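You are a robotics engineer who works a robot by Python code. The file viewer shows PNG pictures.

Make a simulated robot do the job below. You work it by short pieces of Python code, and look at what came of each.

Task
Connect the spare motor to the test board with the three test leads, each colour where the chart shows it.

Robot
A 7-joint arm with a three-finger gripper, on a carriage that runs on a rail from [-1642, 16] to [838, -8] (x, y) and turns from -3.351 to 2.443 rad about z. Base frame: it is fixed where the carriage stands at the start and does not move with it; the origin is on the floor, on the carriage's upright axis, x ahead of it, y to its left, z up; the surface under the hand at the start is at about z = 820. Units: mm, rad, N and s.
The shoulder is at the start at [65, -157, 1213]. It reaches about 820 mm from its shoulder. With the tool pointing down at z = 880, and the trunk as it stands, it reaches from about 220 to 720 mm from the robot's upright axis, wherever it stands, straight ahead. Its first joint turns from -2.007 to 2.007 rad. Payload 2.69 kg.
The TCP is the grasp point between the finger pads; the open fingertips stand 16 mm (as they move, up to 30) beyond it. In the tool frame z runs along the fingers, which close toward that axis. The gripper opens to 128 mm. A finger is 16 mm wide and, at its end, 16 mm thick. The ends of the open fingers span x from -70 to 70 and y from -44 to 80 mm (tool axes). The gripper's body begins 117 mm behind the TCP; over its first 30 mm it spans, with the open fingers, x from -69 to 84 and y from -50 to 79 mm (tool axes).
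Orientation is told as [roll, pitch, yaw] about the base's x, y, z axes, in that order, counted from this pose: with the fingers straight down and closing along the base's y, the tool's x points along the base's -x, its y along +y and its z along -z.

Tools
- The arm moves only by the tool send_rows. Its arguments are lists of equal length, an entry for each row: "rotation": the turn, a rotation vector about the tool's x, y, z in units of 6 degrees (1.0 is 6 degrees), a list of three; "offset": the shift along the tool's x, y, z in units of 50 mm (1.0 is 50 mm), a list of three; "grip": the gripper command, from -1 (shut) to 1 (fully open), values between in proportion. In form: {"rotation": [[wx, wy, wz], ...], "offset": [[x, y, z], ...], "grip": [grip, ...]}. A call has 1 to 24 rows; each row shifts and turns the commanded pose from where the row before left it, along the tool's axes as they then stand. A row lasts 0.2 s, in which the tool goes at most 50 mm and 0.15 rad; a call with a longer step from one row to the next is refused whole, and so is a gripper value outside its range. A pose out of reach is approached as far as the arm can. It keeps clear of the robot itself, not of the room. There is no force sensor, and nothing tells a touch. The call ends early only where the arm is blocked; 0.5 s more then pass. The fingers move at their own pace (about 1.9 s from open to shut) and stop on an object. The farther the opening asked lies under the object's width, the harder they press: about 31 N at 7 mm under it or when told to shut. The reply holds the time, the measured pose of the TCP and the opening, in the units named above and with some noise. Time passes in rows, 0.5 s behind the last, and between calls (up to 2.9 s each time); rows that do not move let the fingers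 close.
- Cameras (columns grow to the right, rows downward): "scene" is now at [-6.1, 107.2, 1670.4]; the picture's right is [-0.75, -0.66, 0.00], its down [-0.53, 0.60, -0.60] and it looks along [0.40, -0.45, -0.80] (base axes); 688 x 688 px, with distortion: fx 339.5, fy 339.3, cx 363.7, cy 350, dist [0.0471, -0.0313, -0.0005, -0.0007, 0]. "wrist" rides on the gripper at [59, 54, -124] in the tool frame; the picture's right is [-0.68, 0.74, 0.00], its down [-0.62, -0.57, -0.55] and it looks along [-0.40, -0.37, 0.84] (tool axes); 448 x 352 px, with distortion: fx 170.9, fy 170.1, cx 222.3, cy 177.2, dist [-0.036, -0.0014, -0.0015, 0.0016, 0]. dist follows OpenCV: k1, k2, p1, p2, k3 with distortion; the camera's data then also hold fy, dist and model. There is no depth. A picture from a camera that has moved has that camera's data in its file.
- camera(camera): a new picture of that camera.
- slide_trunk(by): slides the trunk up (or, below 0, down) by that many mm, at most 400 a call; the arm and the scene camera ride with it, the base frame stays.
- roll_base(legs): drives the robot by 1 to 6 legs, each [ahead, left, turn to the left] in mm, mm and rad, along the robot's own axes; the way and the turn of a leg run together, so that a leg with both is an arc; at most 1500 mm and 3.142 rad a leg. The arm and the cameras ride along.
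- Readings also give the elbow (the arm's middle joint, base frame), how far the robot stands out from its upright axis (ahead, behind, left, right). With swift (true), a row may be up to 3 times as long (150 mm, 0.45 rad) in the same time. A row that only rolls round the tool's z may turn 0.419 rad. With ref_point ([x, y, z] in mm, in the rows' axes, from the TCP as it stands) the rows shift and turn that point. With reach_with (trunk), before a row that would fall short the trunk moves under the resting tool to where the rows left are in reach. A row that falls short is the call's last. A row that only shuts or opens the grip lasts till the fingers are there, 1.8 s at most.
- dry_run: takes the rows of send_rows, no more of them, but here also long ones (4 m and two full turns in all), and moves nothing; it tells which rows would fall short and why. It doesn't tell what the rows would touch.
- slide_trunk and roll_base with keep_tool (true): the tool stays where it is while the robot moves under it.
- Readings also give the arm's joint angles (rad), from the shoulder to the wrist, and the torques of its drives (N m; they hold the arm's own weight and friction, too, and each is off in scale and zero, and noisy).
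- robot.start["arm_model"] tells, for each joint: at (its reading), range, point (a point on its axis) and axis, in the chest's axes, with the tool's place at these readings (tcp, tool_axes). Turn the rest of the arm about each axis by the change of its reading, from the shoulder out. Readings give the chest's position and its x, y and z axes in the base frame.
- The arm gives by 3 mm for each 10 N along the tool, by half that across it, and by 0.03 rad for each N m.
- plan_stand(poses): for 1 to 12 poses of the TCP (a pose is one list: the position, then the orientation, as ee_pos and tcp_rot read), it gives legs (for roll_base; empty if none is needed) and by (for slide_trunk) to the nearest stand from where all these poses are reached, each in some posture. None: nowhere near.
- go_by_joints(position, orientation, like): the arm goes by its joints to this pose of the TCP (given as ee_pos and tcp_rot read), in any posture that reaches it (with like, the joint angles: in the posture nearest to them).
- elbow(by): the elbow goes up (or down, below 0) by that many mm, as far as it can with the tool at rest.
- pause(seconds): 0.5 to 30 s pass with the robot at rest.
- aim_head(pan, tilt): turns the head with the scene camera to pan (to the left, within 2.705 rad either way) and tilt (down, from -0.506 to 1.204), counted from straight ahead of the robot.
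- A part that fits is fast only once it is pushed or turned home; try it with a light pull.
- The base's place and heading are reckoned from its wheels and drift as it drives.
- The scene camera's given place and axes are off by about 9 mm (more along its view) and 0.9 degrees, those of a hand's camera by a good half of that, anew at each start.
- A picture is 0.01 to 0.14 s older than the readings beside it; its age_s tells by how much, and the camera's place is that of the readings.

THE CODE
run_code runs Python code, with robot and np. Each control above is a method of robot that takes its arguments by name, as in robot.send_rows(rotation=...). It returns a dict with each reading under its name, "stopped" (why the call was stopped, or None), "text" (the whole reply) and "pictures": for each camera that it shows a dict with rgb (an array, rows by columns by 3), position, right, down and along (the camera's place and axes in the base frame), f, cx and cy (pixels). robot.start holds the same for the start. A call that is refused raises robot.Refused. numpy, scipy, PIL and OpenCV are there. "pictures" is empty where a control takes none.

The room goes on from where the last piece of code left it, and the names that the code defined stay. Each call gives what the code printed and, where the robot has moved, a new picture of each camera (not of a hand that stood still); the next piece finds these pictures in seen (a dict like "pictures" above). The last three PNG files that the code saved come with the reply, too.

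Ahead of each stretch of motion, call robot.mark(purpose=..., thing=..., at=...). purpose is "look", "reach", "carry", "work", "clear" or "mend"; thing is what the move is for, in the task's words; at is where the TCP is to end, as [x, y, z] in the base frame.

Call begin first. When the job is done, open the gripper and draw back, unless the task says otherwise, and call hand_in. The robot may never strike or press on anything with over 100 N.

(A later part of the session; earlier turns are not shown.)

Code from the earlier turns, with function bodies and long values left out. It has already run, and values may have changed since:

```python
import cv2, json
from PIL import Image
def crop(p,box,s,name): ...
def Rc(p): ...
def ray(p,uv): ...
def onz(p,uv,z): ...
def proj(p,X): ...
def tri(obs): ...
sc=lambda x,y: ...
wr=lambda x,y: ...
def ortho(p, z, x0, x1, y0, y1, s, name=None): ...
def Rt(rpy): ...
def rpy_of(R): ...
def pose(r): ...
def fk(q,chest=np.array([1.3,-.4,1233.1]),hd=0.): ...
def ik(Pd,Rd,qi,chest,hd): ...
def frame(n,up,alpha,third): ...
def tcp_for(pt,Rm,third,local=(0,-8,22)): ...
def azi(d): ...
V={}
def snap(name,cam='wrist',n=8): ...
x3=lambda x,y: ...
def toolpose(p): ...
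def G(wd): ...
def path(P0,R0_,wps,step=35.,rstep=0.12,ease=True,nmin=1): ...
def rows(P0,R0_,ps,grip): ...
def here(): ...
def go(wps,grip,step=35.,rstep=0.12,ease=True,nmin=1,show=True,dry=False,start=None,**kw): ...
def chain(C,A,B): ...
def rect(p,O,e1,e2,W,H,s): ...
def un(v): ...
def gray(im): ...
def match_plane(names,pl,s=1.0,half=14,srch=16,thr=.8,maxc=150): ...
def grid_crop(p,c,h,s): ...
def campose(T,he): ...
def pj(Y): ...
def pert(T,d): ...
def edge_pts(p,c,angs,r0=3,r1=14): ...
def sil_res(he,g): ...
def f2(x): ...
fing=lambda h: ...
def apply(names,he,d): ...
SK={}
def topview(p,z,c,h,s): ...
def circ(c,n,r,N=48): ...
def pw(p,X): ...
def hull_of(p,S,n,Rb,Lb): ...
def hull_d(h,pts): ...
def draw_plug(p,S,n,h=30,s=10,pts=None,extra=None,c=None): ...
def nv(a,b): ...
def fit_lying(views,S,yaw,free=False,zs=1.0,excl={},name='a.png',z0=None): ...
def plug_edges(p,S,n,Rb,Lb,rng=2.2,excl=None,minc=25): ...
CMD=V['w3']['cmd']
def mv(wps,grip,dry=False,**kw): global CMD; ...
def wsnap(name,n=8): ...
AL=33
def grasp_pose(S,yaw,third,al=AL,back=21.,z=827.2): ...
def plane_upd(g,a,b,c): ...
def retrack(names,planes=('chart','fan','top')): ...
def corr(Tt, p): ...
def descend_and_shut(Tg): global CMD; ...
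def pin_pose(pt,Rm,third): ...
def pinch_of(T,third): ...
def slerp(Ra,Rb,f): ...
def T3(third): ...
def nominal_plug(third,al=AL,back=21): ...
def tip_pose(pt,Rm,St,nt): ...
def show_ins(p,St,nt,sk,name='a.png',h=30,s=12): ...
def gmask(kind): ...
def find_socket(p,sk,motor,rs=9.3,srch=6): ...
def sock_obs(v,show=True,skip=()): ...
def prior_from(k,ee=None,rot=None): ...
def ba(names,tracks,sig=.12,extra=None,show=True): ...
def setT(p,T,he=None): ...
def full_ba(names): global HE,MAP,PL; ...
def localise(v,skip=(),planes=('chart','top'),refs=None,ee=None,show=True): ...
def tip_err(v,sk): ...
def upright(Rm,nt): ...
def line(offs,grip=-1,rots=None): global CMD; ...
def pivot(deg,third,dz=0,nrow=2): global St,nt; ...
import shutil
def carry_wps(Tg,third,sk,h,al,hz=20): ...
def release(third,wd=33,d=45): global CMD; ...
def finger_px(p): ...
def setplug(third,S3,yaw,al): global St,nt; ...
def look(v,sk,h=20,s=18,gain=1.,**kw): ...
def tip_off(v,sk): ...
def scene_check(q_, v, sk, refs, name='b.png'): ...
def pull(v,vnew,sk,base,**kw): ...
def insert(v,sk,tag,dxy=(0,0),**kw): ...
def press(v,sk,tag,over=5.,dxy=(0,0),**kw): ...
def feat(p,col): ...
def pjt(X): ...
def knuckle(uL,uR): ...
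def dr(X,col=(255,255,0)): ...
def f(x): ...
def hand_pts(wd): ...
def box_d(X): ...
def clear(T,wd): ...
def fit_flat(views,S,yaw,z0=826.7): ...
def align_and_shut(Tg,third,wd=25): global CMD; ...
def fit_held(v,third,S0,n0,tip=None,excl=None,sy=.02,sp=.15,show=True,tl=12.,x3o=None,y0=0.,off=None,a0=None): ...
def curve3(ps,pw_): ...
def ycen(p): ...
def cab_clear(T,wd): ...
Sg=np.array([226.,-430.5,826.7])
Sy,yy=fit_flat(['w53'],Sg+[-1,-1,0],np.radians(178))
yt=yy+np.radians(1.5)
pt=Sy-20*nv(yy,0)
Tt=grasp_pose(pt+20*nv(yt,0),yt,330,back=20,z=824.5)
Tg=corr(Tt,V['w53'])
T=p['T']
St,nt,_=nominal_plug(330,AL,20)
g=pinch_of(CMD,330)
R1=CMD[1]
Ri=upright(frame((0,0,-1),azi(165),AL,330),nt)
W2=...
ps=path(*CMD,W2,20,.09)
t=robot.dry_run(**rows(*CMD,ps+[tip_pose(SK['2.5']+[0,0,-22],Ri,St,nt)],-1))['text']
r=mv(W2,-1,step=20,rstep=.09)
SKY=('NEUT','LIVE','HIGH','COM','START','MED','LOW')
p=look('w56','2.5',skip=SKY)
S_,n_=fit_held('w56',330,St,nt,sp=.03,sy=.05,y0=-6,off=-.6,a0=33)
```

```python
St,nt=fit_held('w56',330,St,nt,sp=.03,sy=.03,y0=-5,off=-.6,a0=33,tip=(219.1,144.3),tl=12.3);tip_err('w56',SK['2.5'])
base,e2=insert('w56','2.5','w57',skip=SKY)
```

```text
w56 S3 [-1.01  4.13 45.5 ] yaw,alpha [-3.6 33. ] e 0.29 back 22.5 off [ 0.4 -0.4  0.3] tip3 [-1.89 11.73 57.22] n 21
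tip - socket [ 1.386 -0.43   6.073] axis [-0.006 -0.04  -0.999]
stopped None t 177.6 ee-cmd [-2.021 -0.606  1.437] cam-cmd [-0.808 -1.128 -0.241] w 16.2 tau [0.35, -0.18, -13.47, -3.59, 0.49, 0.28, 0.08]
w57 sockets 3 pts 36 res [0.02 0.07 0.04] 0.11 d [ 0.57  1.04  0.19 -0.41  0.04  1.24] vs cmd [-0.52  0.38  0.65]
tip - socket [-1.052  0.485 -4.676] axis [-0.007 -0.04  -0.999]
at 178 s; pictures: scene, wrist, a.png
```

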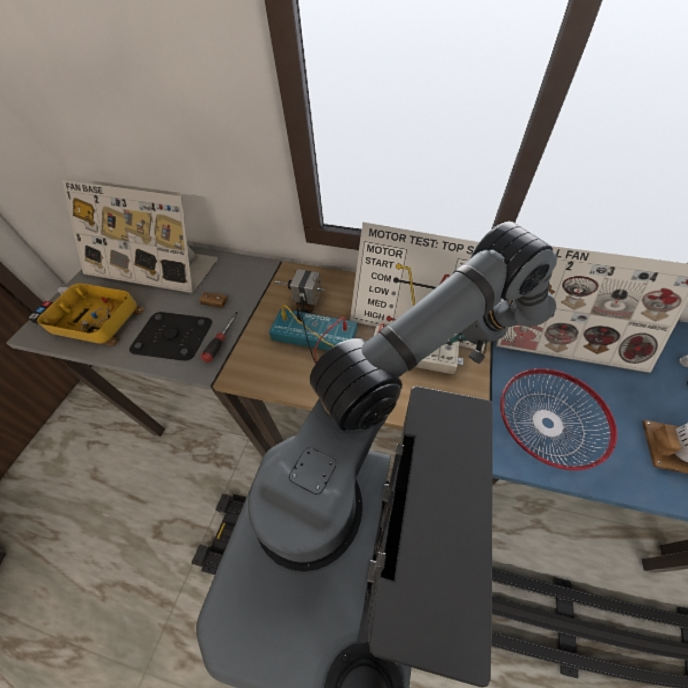

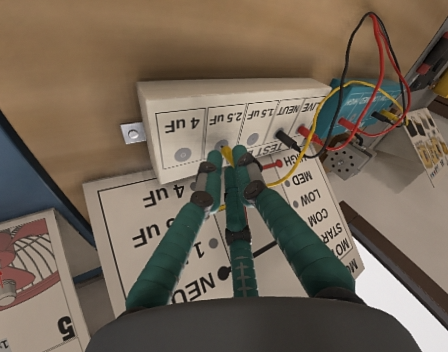

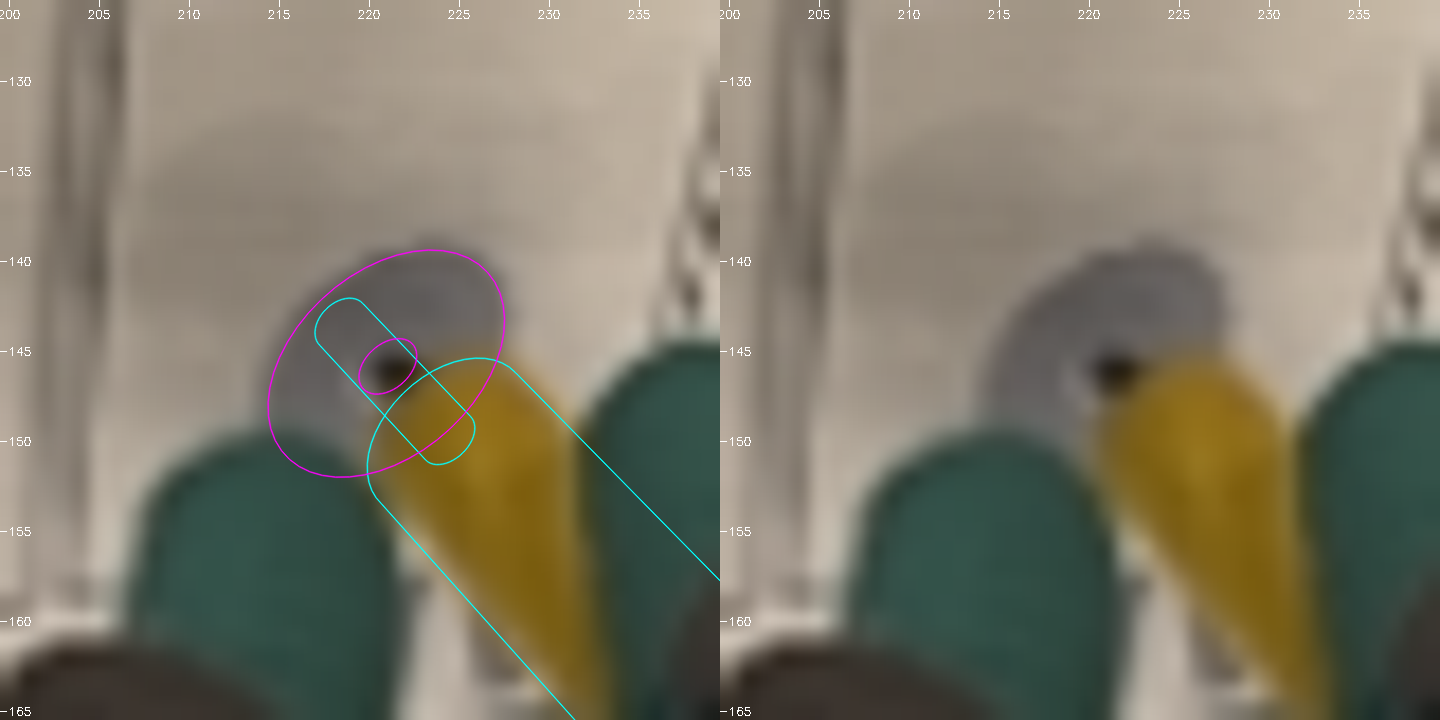

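```python
p=press('w57','2.5','w58',over=5,dxy=(.5,0),skip=SKY);shutil.copy('a.png','b.png')
if tip_off('w58','2.5')[2]<-12.3: p=pull('w58','w59','2.5',.5,skip=SKY)
```

```text
stopped None t 178.9 ee-cmd [-2.321 -0.306  5.76 ] cam-cmd [-1.669 -0.377  3.948] w 16.3 tau [0.41, -0.62, -9.64, -3.34, -0.23, -1.56, 0.07]
w58 sockets 2 pts 32 res [0.07 0.07] 0.09 d [ 0.26 -0.11  2.13 -0.78 -1.31  0.54] vs cmd [-1.28 -0.38  5.87]
tip - socket [ -0.759  -0.432 -13.35 ] axis [ 0.004 -0.043 -0.999]
stopped None t 179.6 ee-cmd [-1.821 -0.506 -1.406] cam-cmd [-1.295 -0.961 -1.533] w 16.3 tau [0.26, 0.45, -14.72, -3.41, 0.29, 0.71, 0.07]
w59 sockets 2 pts 33 res [0.05 0.12] 0.09 d [ 0.25 -0.01 -0.21 -1.05 -0.92  0.02] vs cmd [-0.95 -0.57 -1.34]
tip - socket [ -0.863  -0.486 -13.371] axis [-0.004 -0.04  -0.999]
tool rose by [-0.1  -0.05 -0.02]
at 180 s; pictures: scene, wrist, b.png, a.png
```

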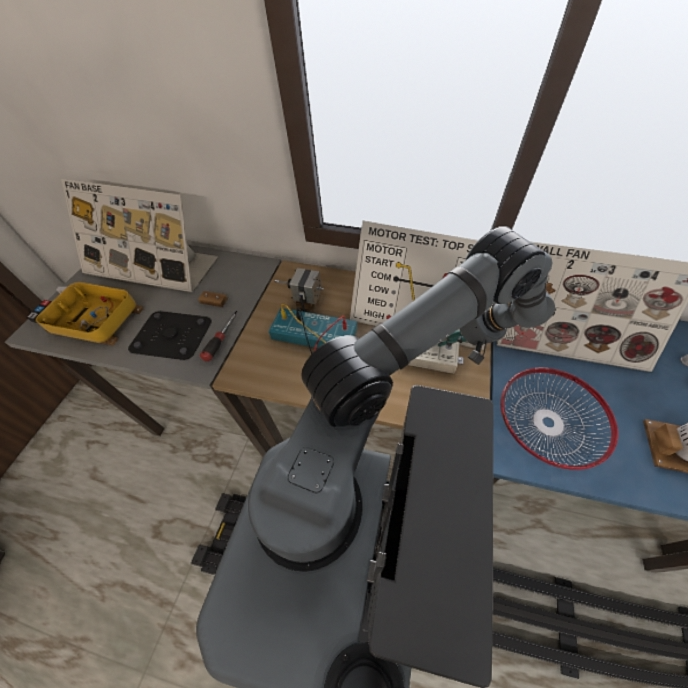

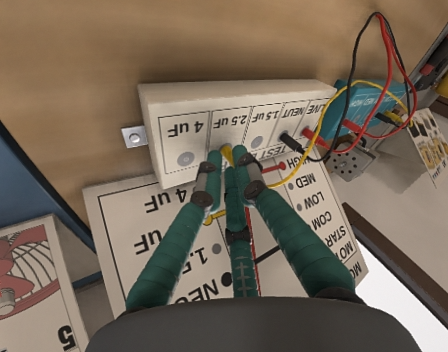

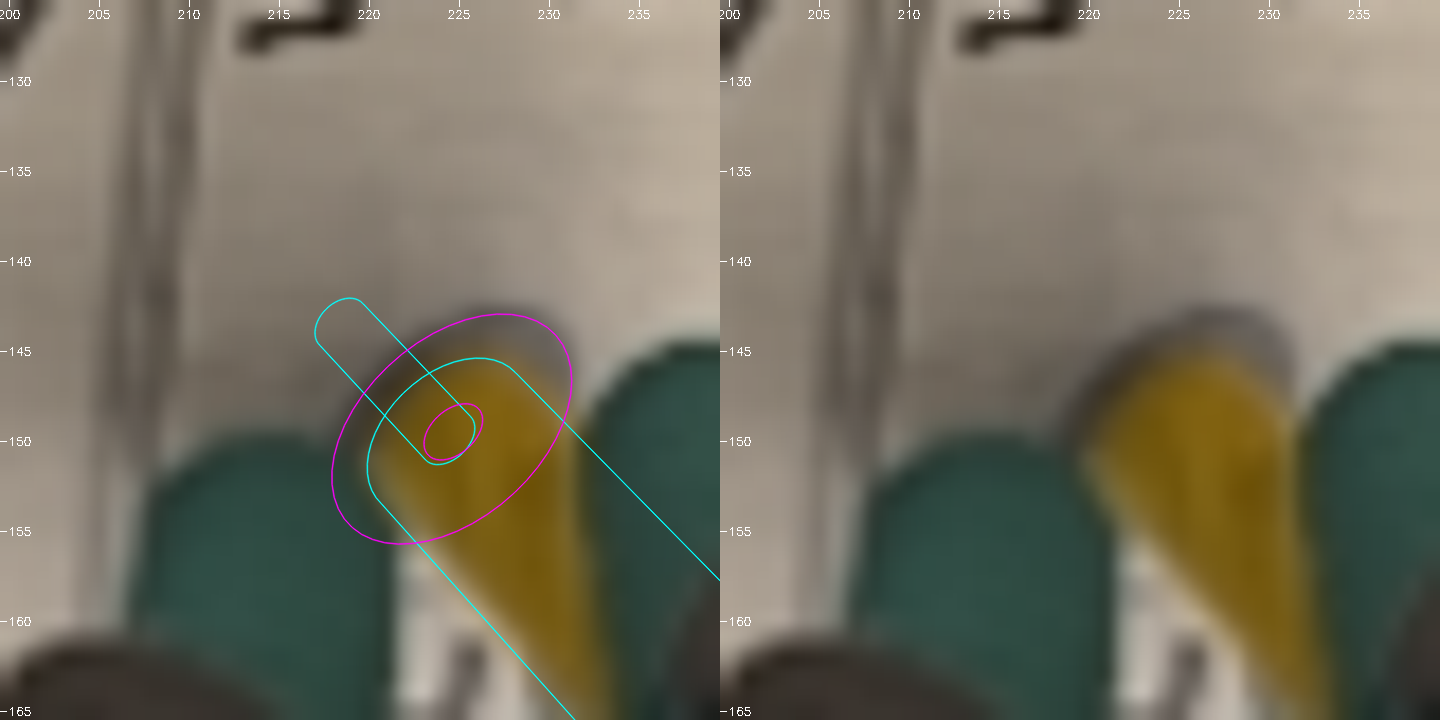

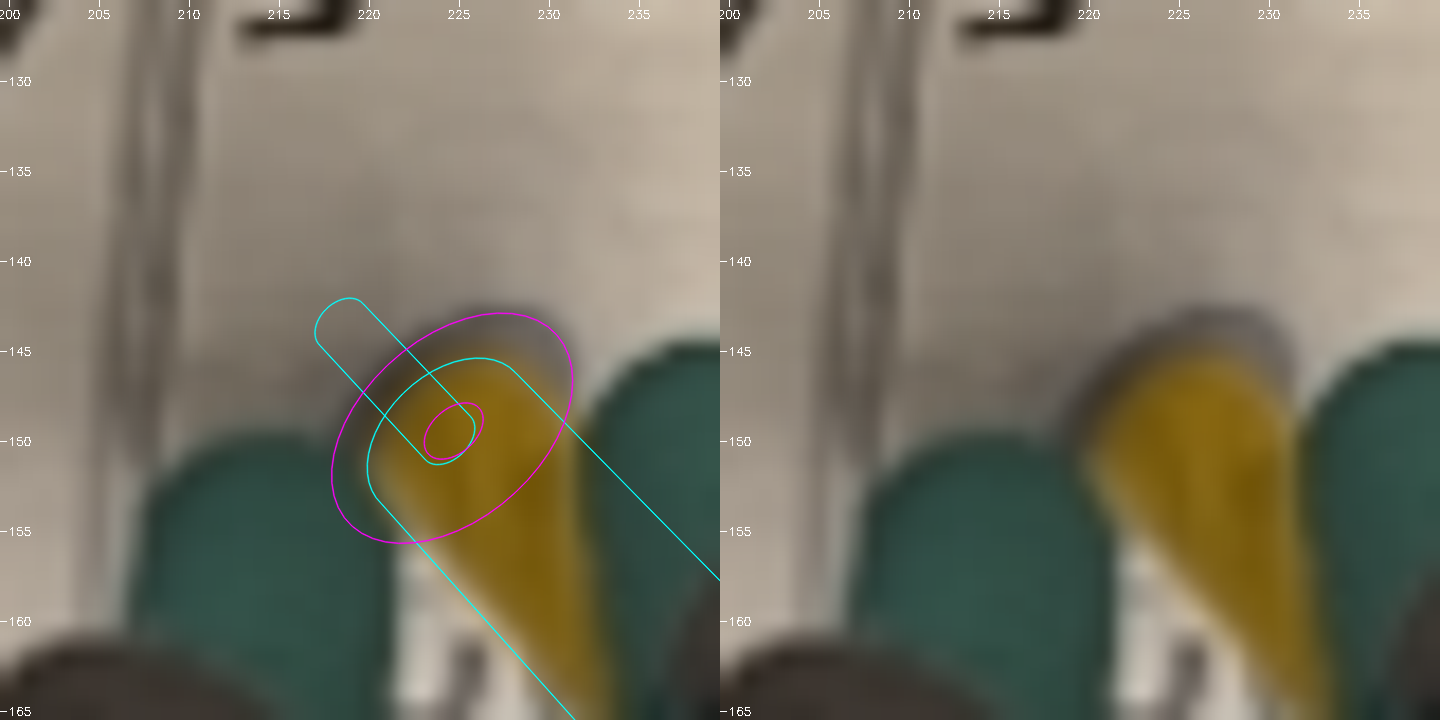

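```python
r=release(330)
R1=CMD[1];Re=frame((0,0,-1),azi(160),8,330)
W=[(np.array([250,-495,1010.]),slerp(R1,Re,.3)),(np.array([330,-410,1085.]),Re)]
t=robot.dry_run(**rows(*CMD,path(*CMD,W,30),1))['text'];print(t);assert t.startswith('every')
robot.mark(purpose='clear',thing='draw back from the connected leads',at=W[-1][0].tolist())
r=mv(W,lambda f:G(33) if f<.3 else 1.,step=30)
p=wsnap('w60',n=6);localise('w60',planes=('chart',),skip=('2.5','NEUT','LIVE','HIGH','COM','START'))
im=cv2.resize(p['rgb'],None,fx=3,fy=3,interpolation=cv2.INTER_CUBIC);Image.fromarray(im).save('a.png')
up=np.array([0,0,-1.])
Image.fromarray(np.vstack([np.hstack([draw_plug(p,SK[k],up,h=16,s=12) for k in ks]) for ks in(('2.5','NEUT','LIVE'),('HIGH','COM','START'))])).save('b.png')
q_=snap('s5','scene',n=4);crop(q_,(250,215,520,410),5,'c.png')
```

```text
stopped None t 181.1 ee-cmd [-2.042 -1.071  0.674] cam-cmd [-0.177  0.272  0.679] w 33.0 tau [0.62, -0.63, -14.42, -4.06, 0.5, 1.02, 0.12]
every row is in reach
rows 8 stopped None t 183.2 ee [325.9, -410.5, 1085.0] w 128.3
 cam-tcp [ 327.292 -409.788 1084.191] err [-2.708  0.212 -0.809] rot err deg [0.056 0.291 0.   ]
 q [1.274, 0.993, 0.312, 1.997, -0.11, 1.033, -1.789] tau [0.9, -0.51, -9.05, -4.89, 0.09, 0.24, 0.07] chest [391.3, -4.5, 1230.0]
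w60 sockets 2 pts 0 res [0.06 0.01] None d [ 0.2  -0.57  0.07 -0.96  0.44  1.07] vs cmd [-2.42 -0.68 -0.24]
at 183 s; pictures: scene, wrist, a.png, b.png, c.png
```

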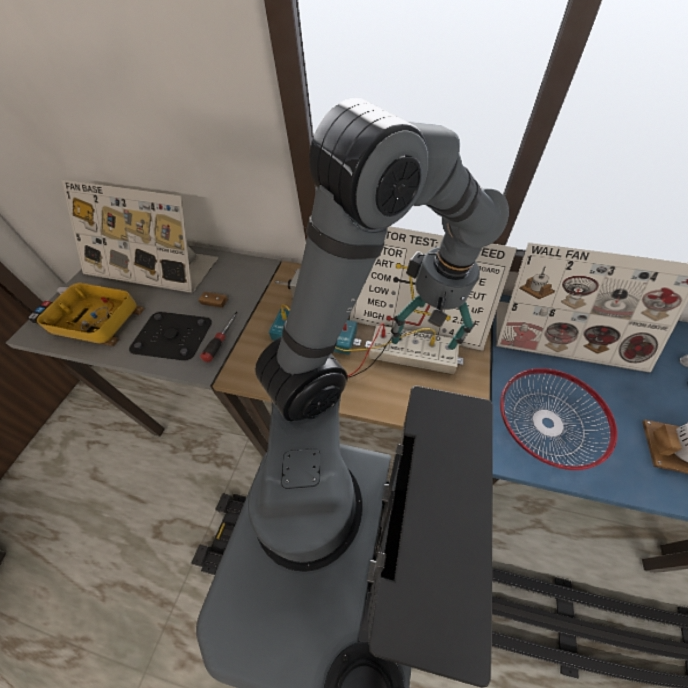

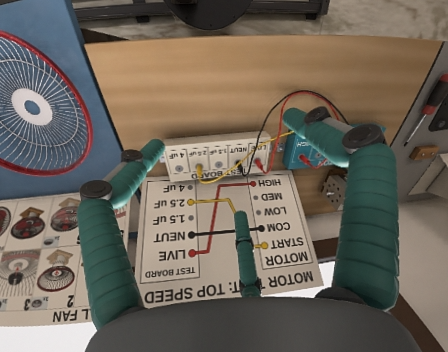

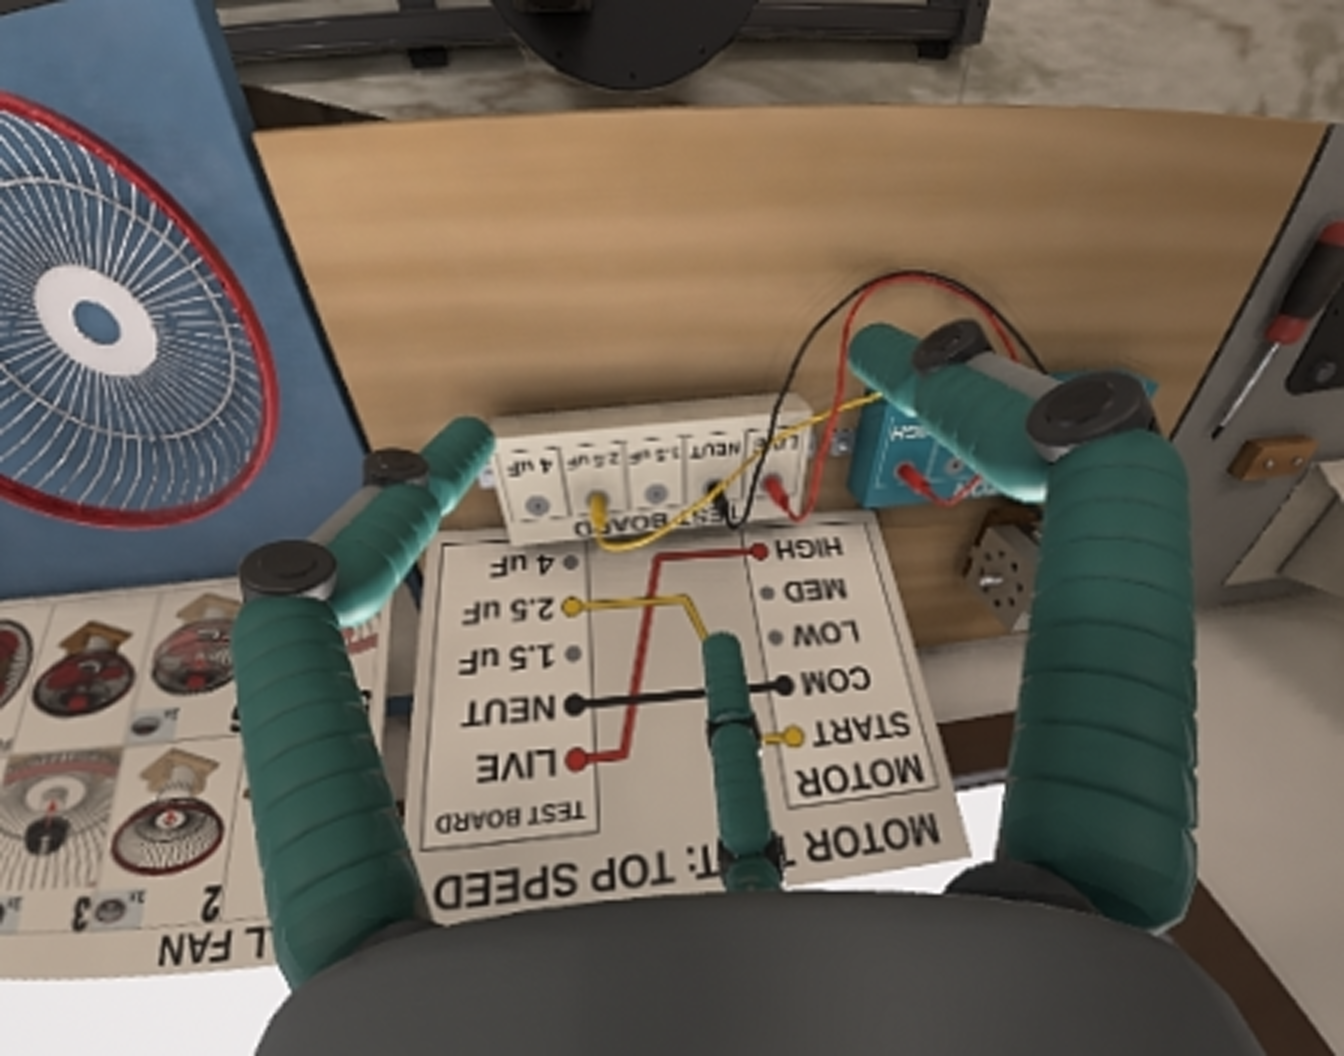

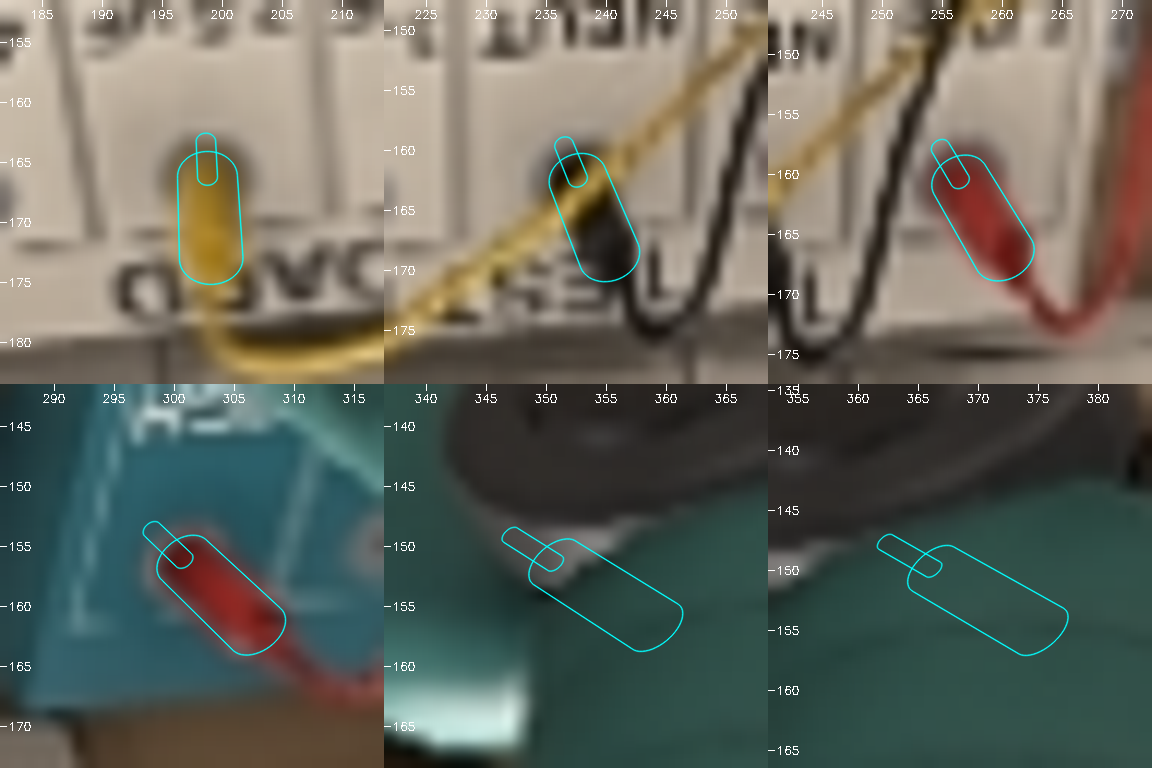

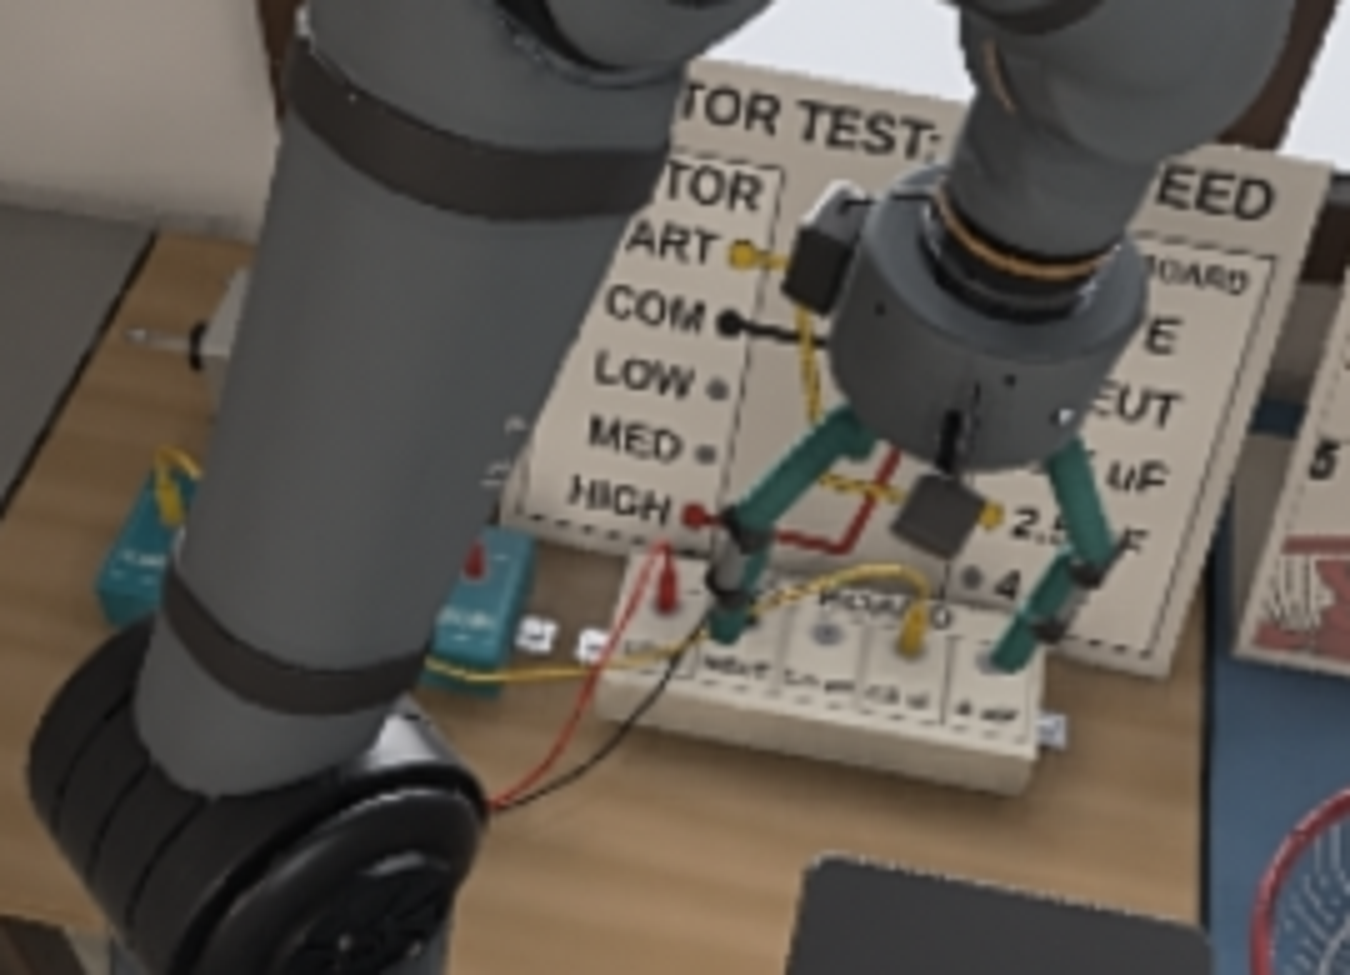

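```python
p=V['w59'];p['rgb']=np.clip(p['f32']*1.3,0,255).astype(np.uint8)
Image.fromarray(np.hstack([draw_plug(p,SK[k],up,h=18,s=13) for k in('HIGH','COM','START')])).save('a.png')
```

```text
at 183 s; pictures: a.png
```

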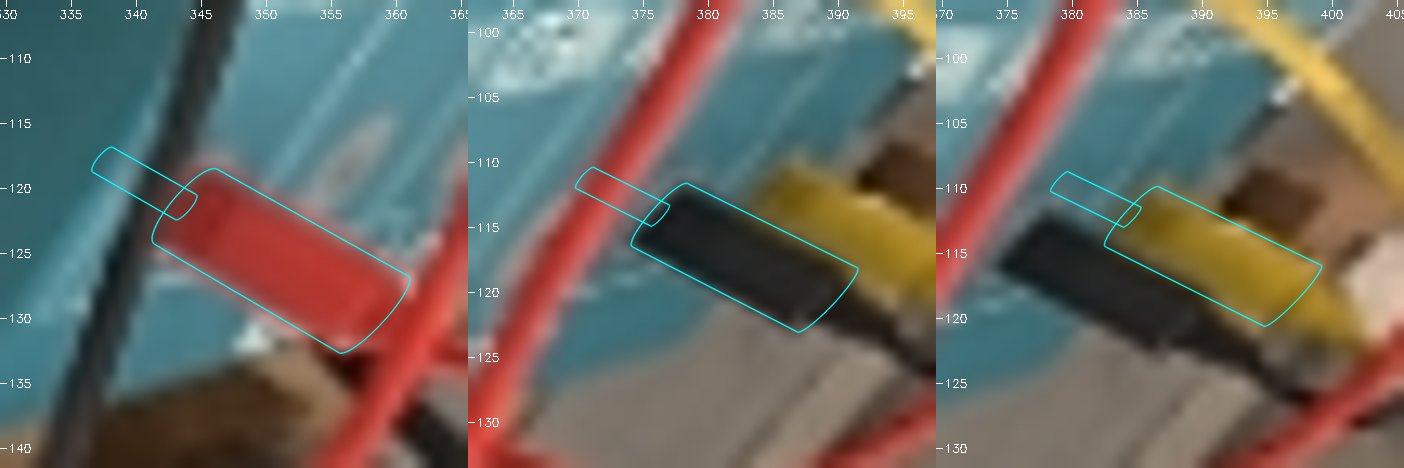

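Request:
hand_in()

```text
Handed in.
```

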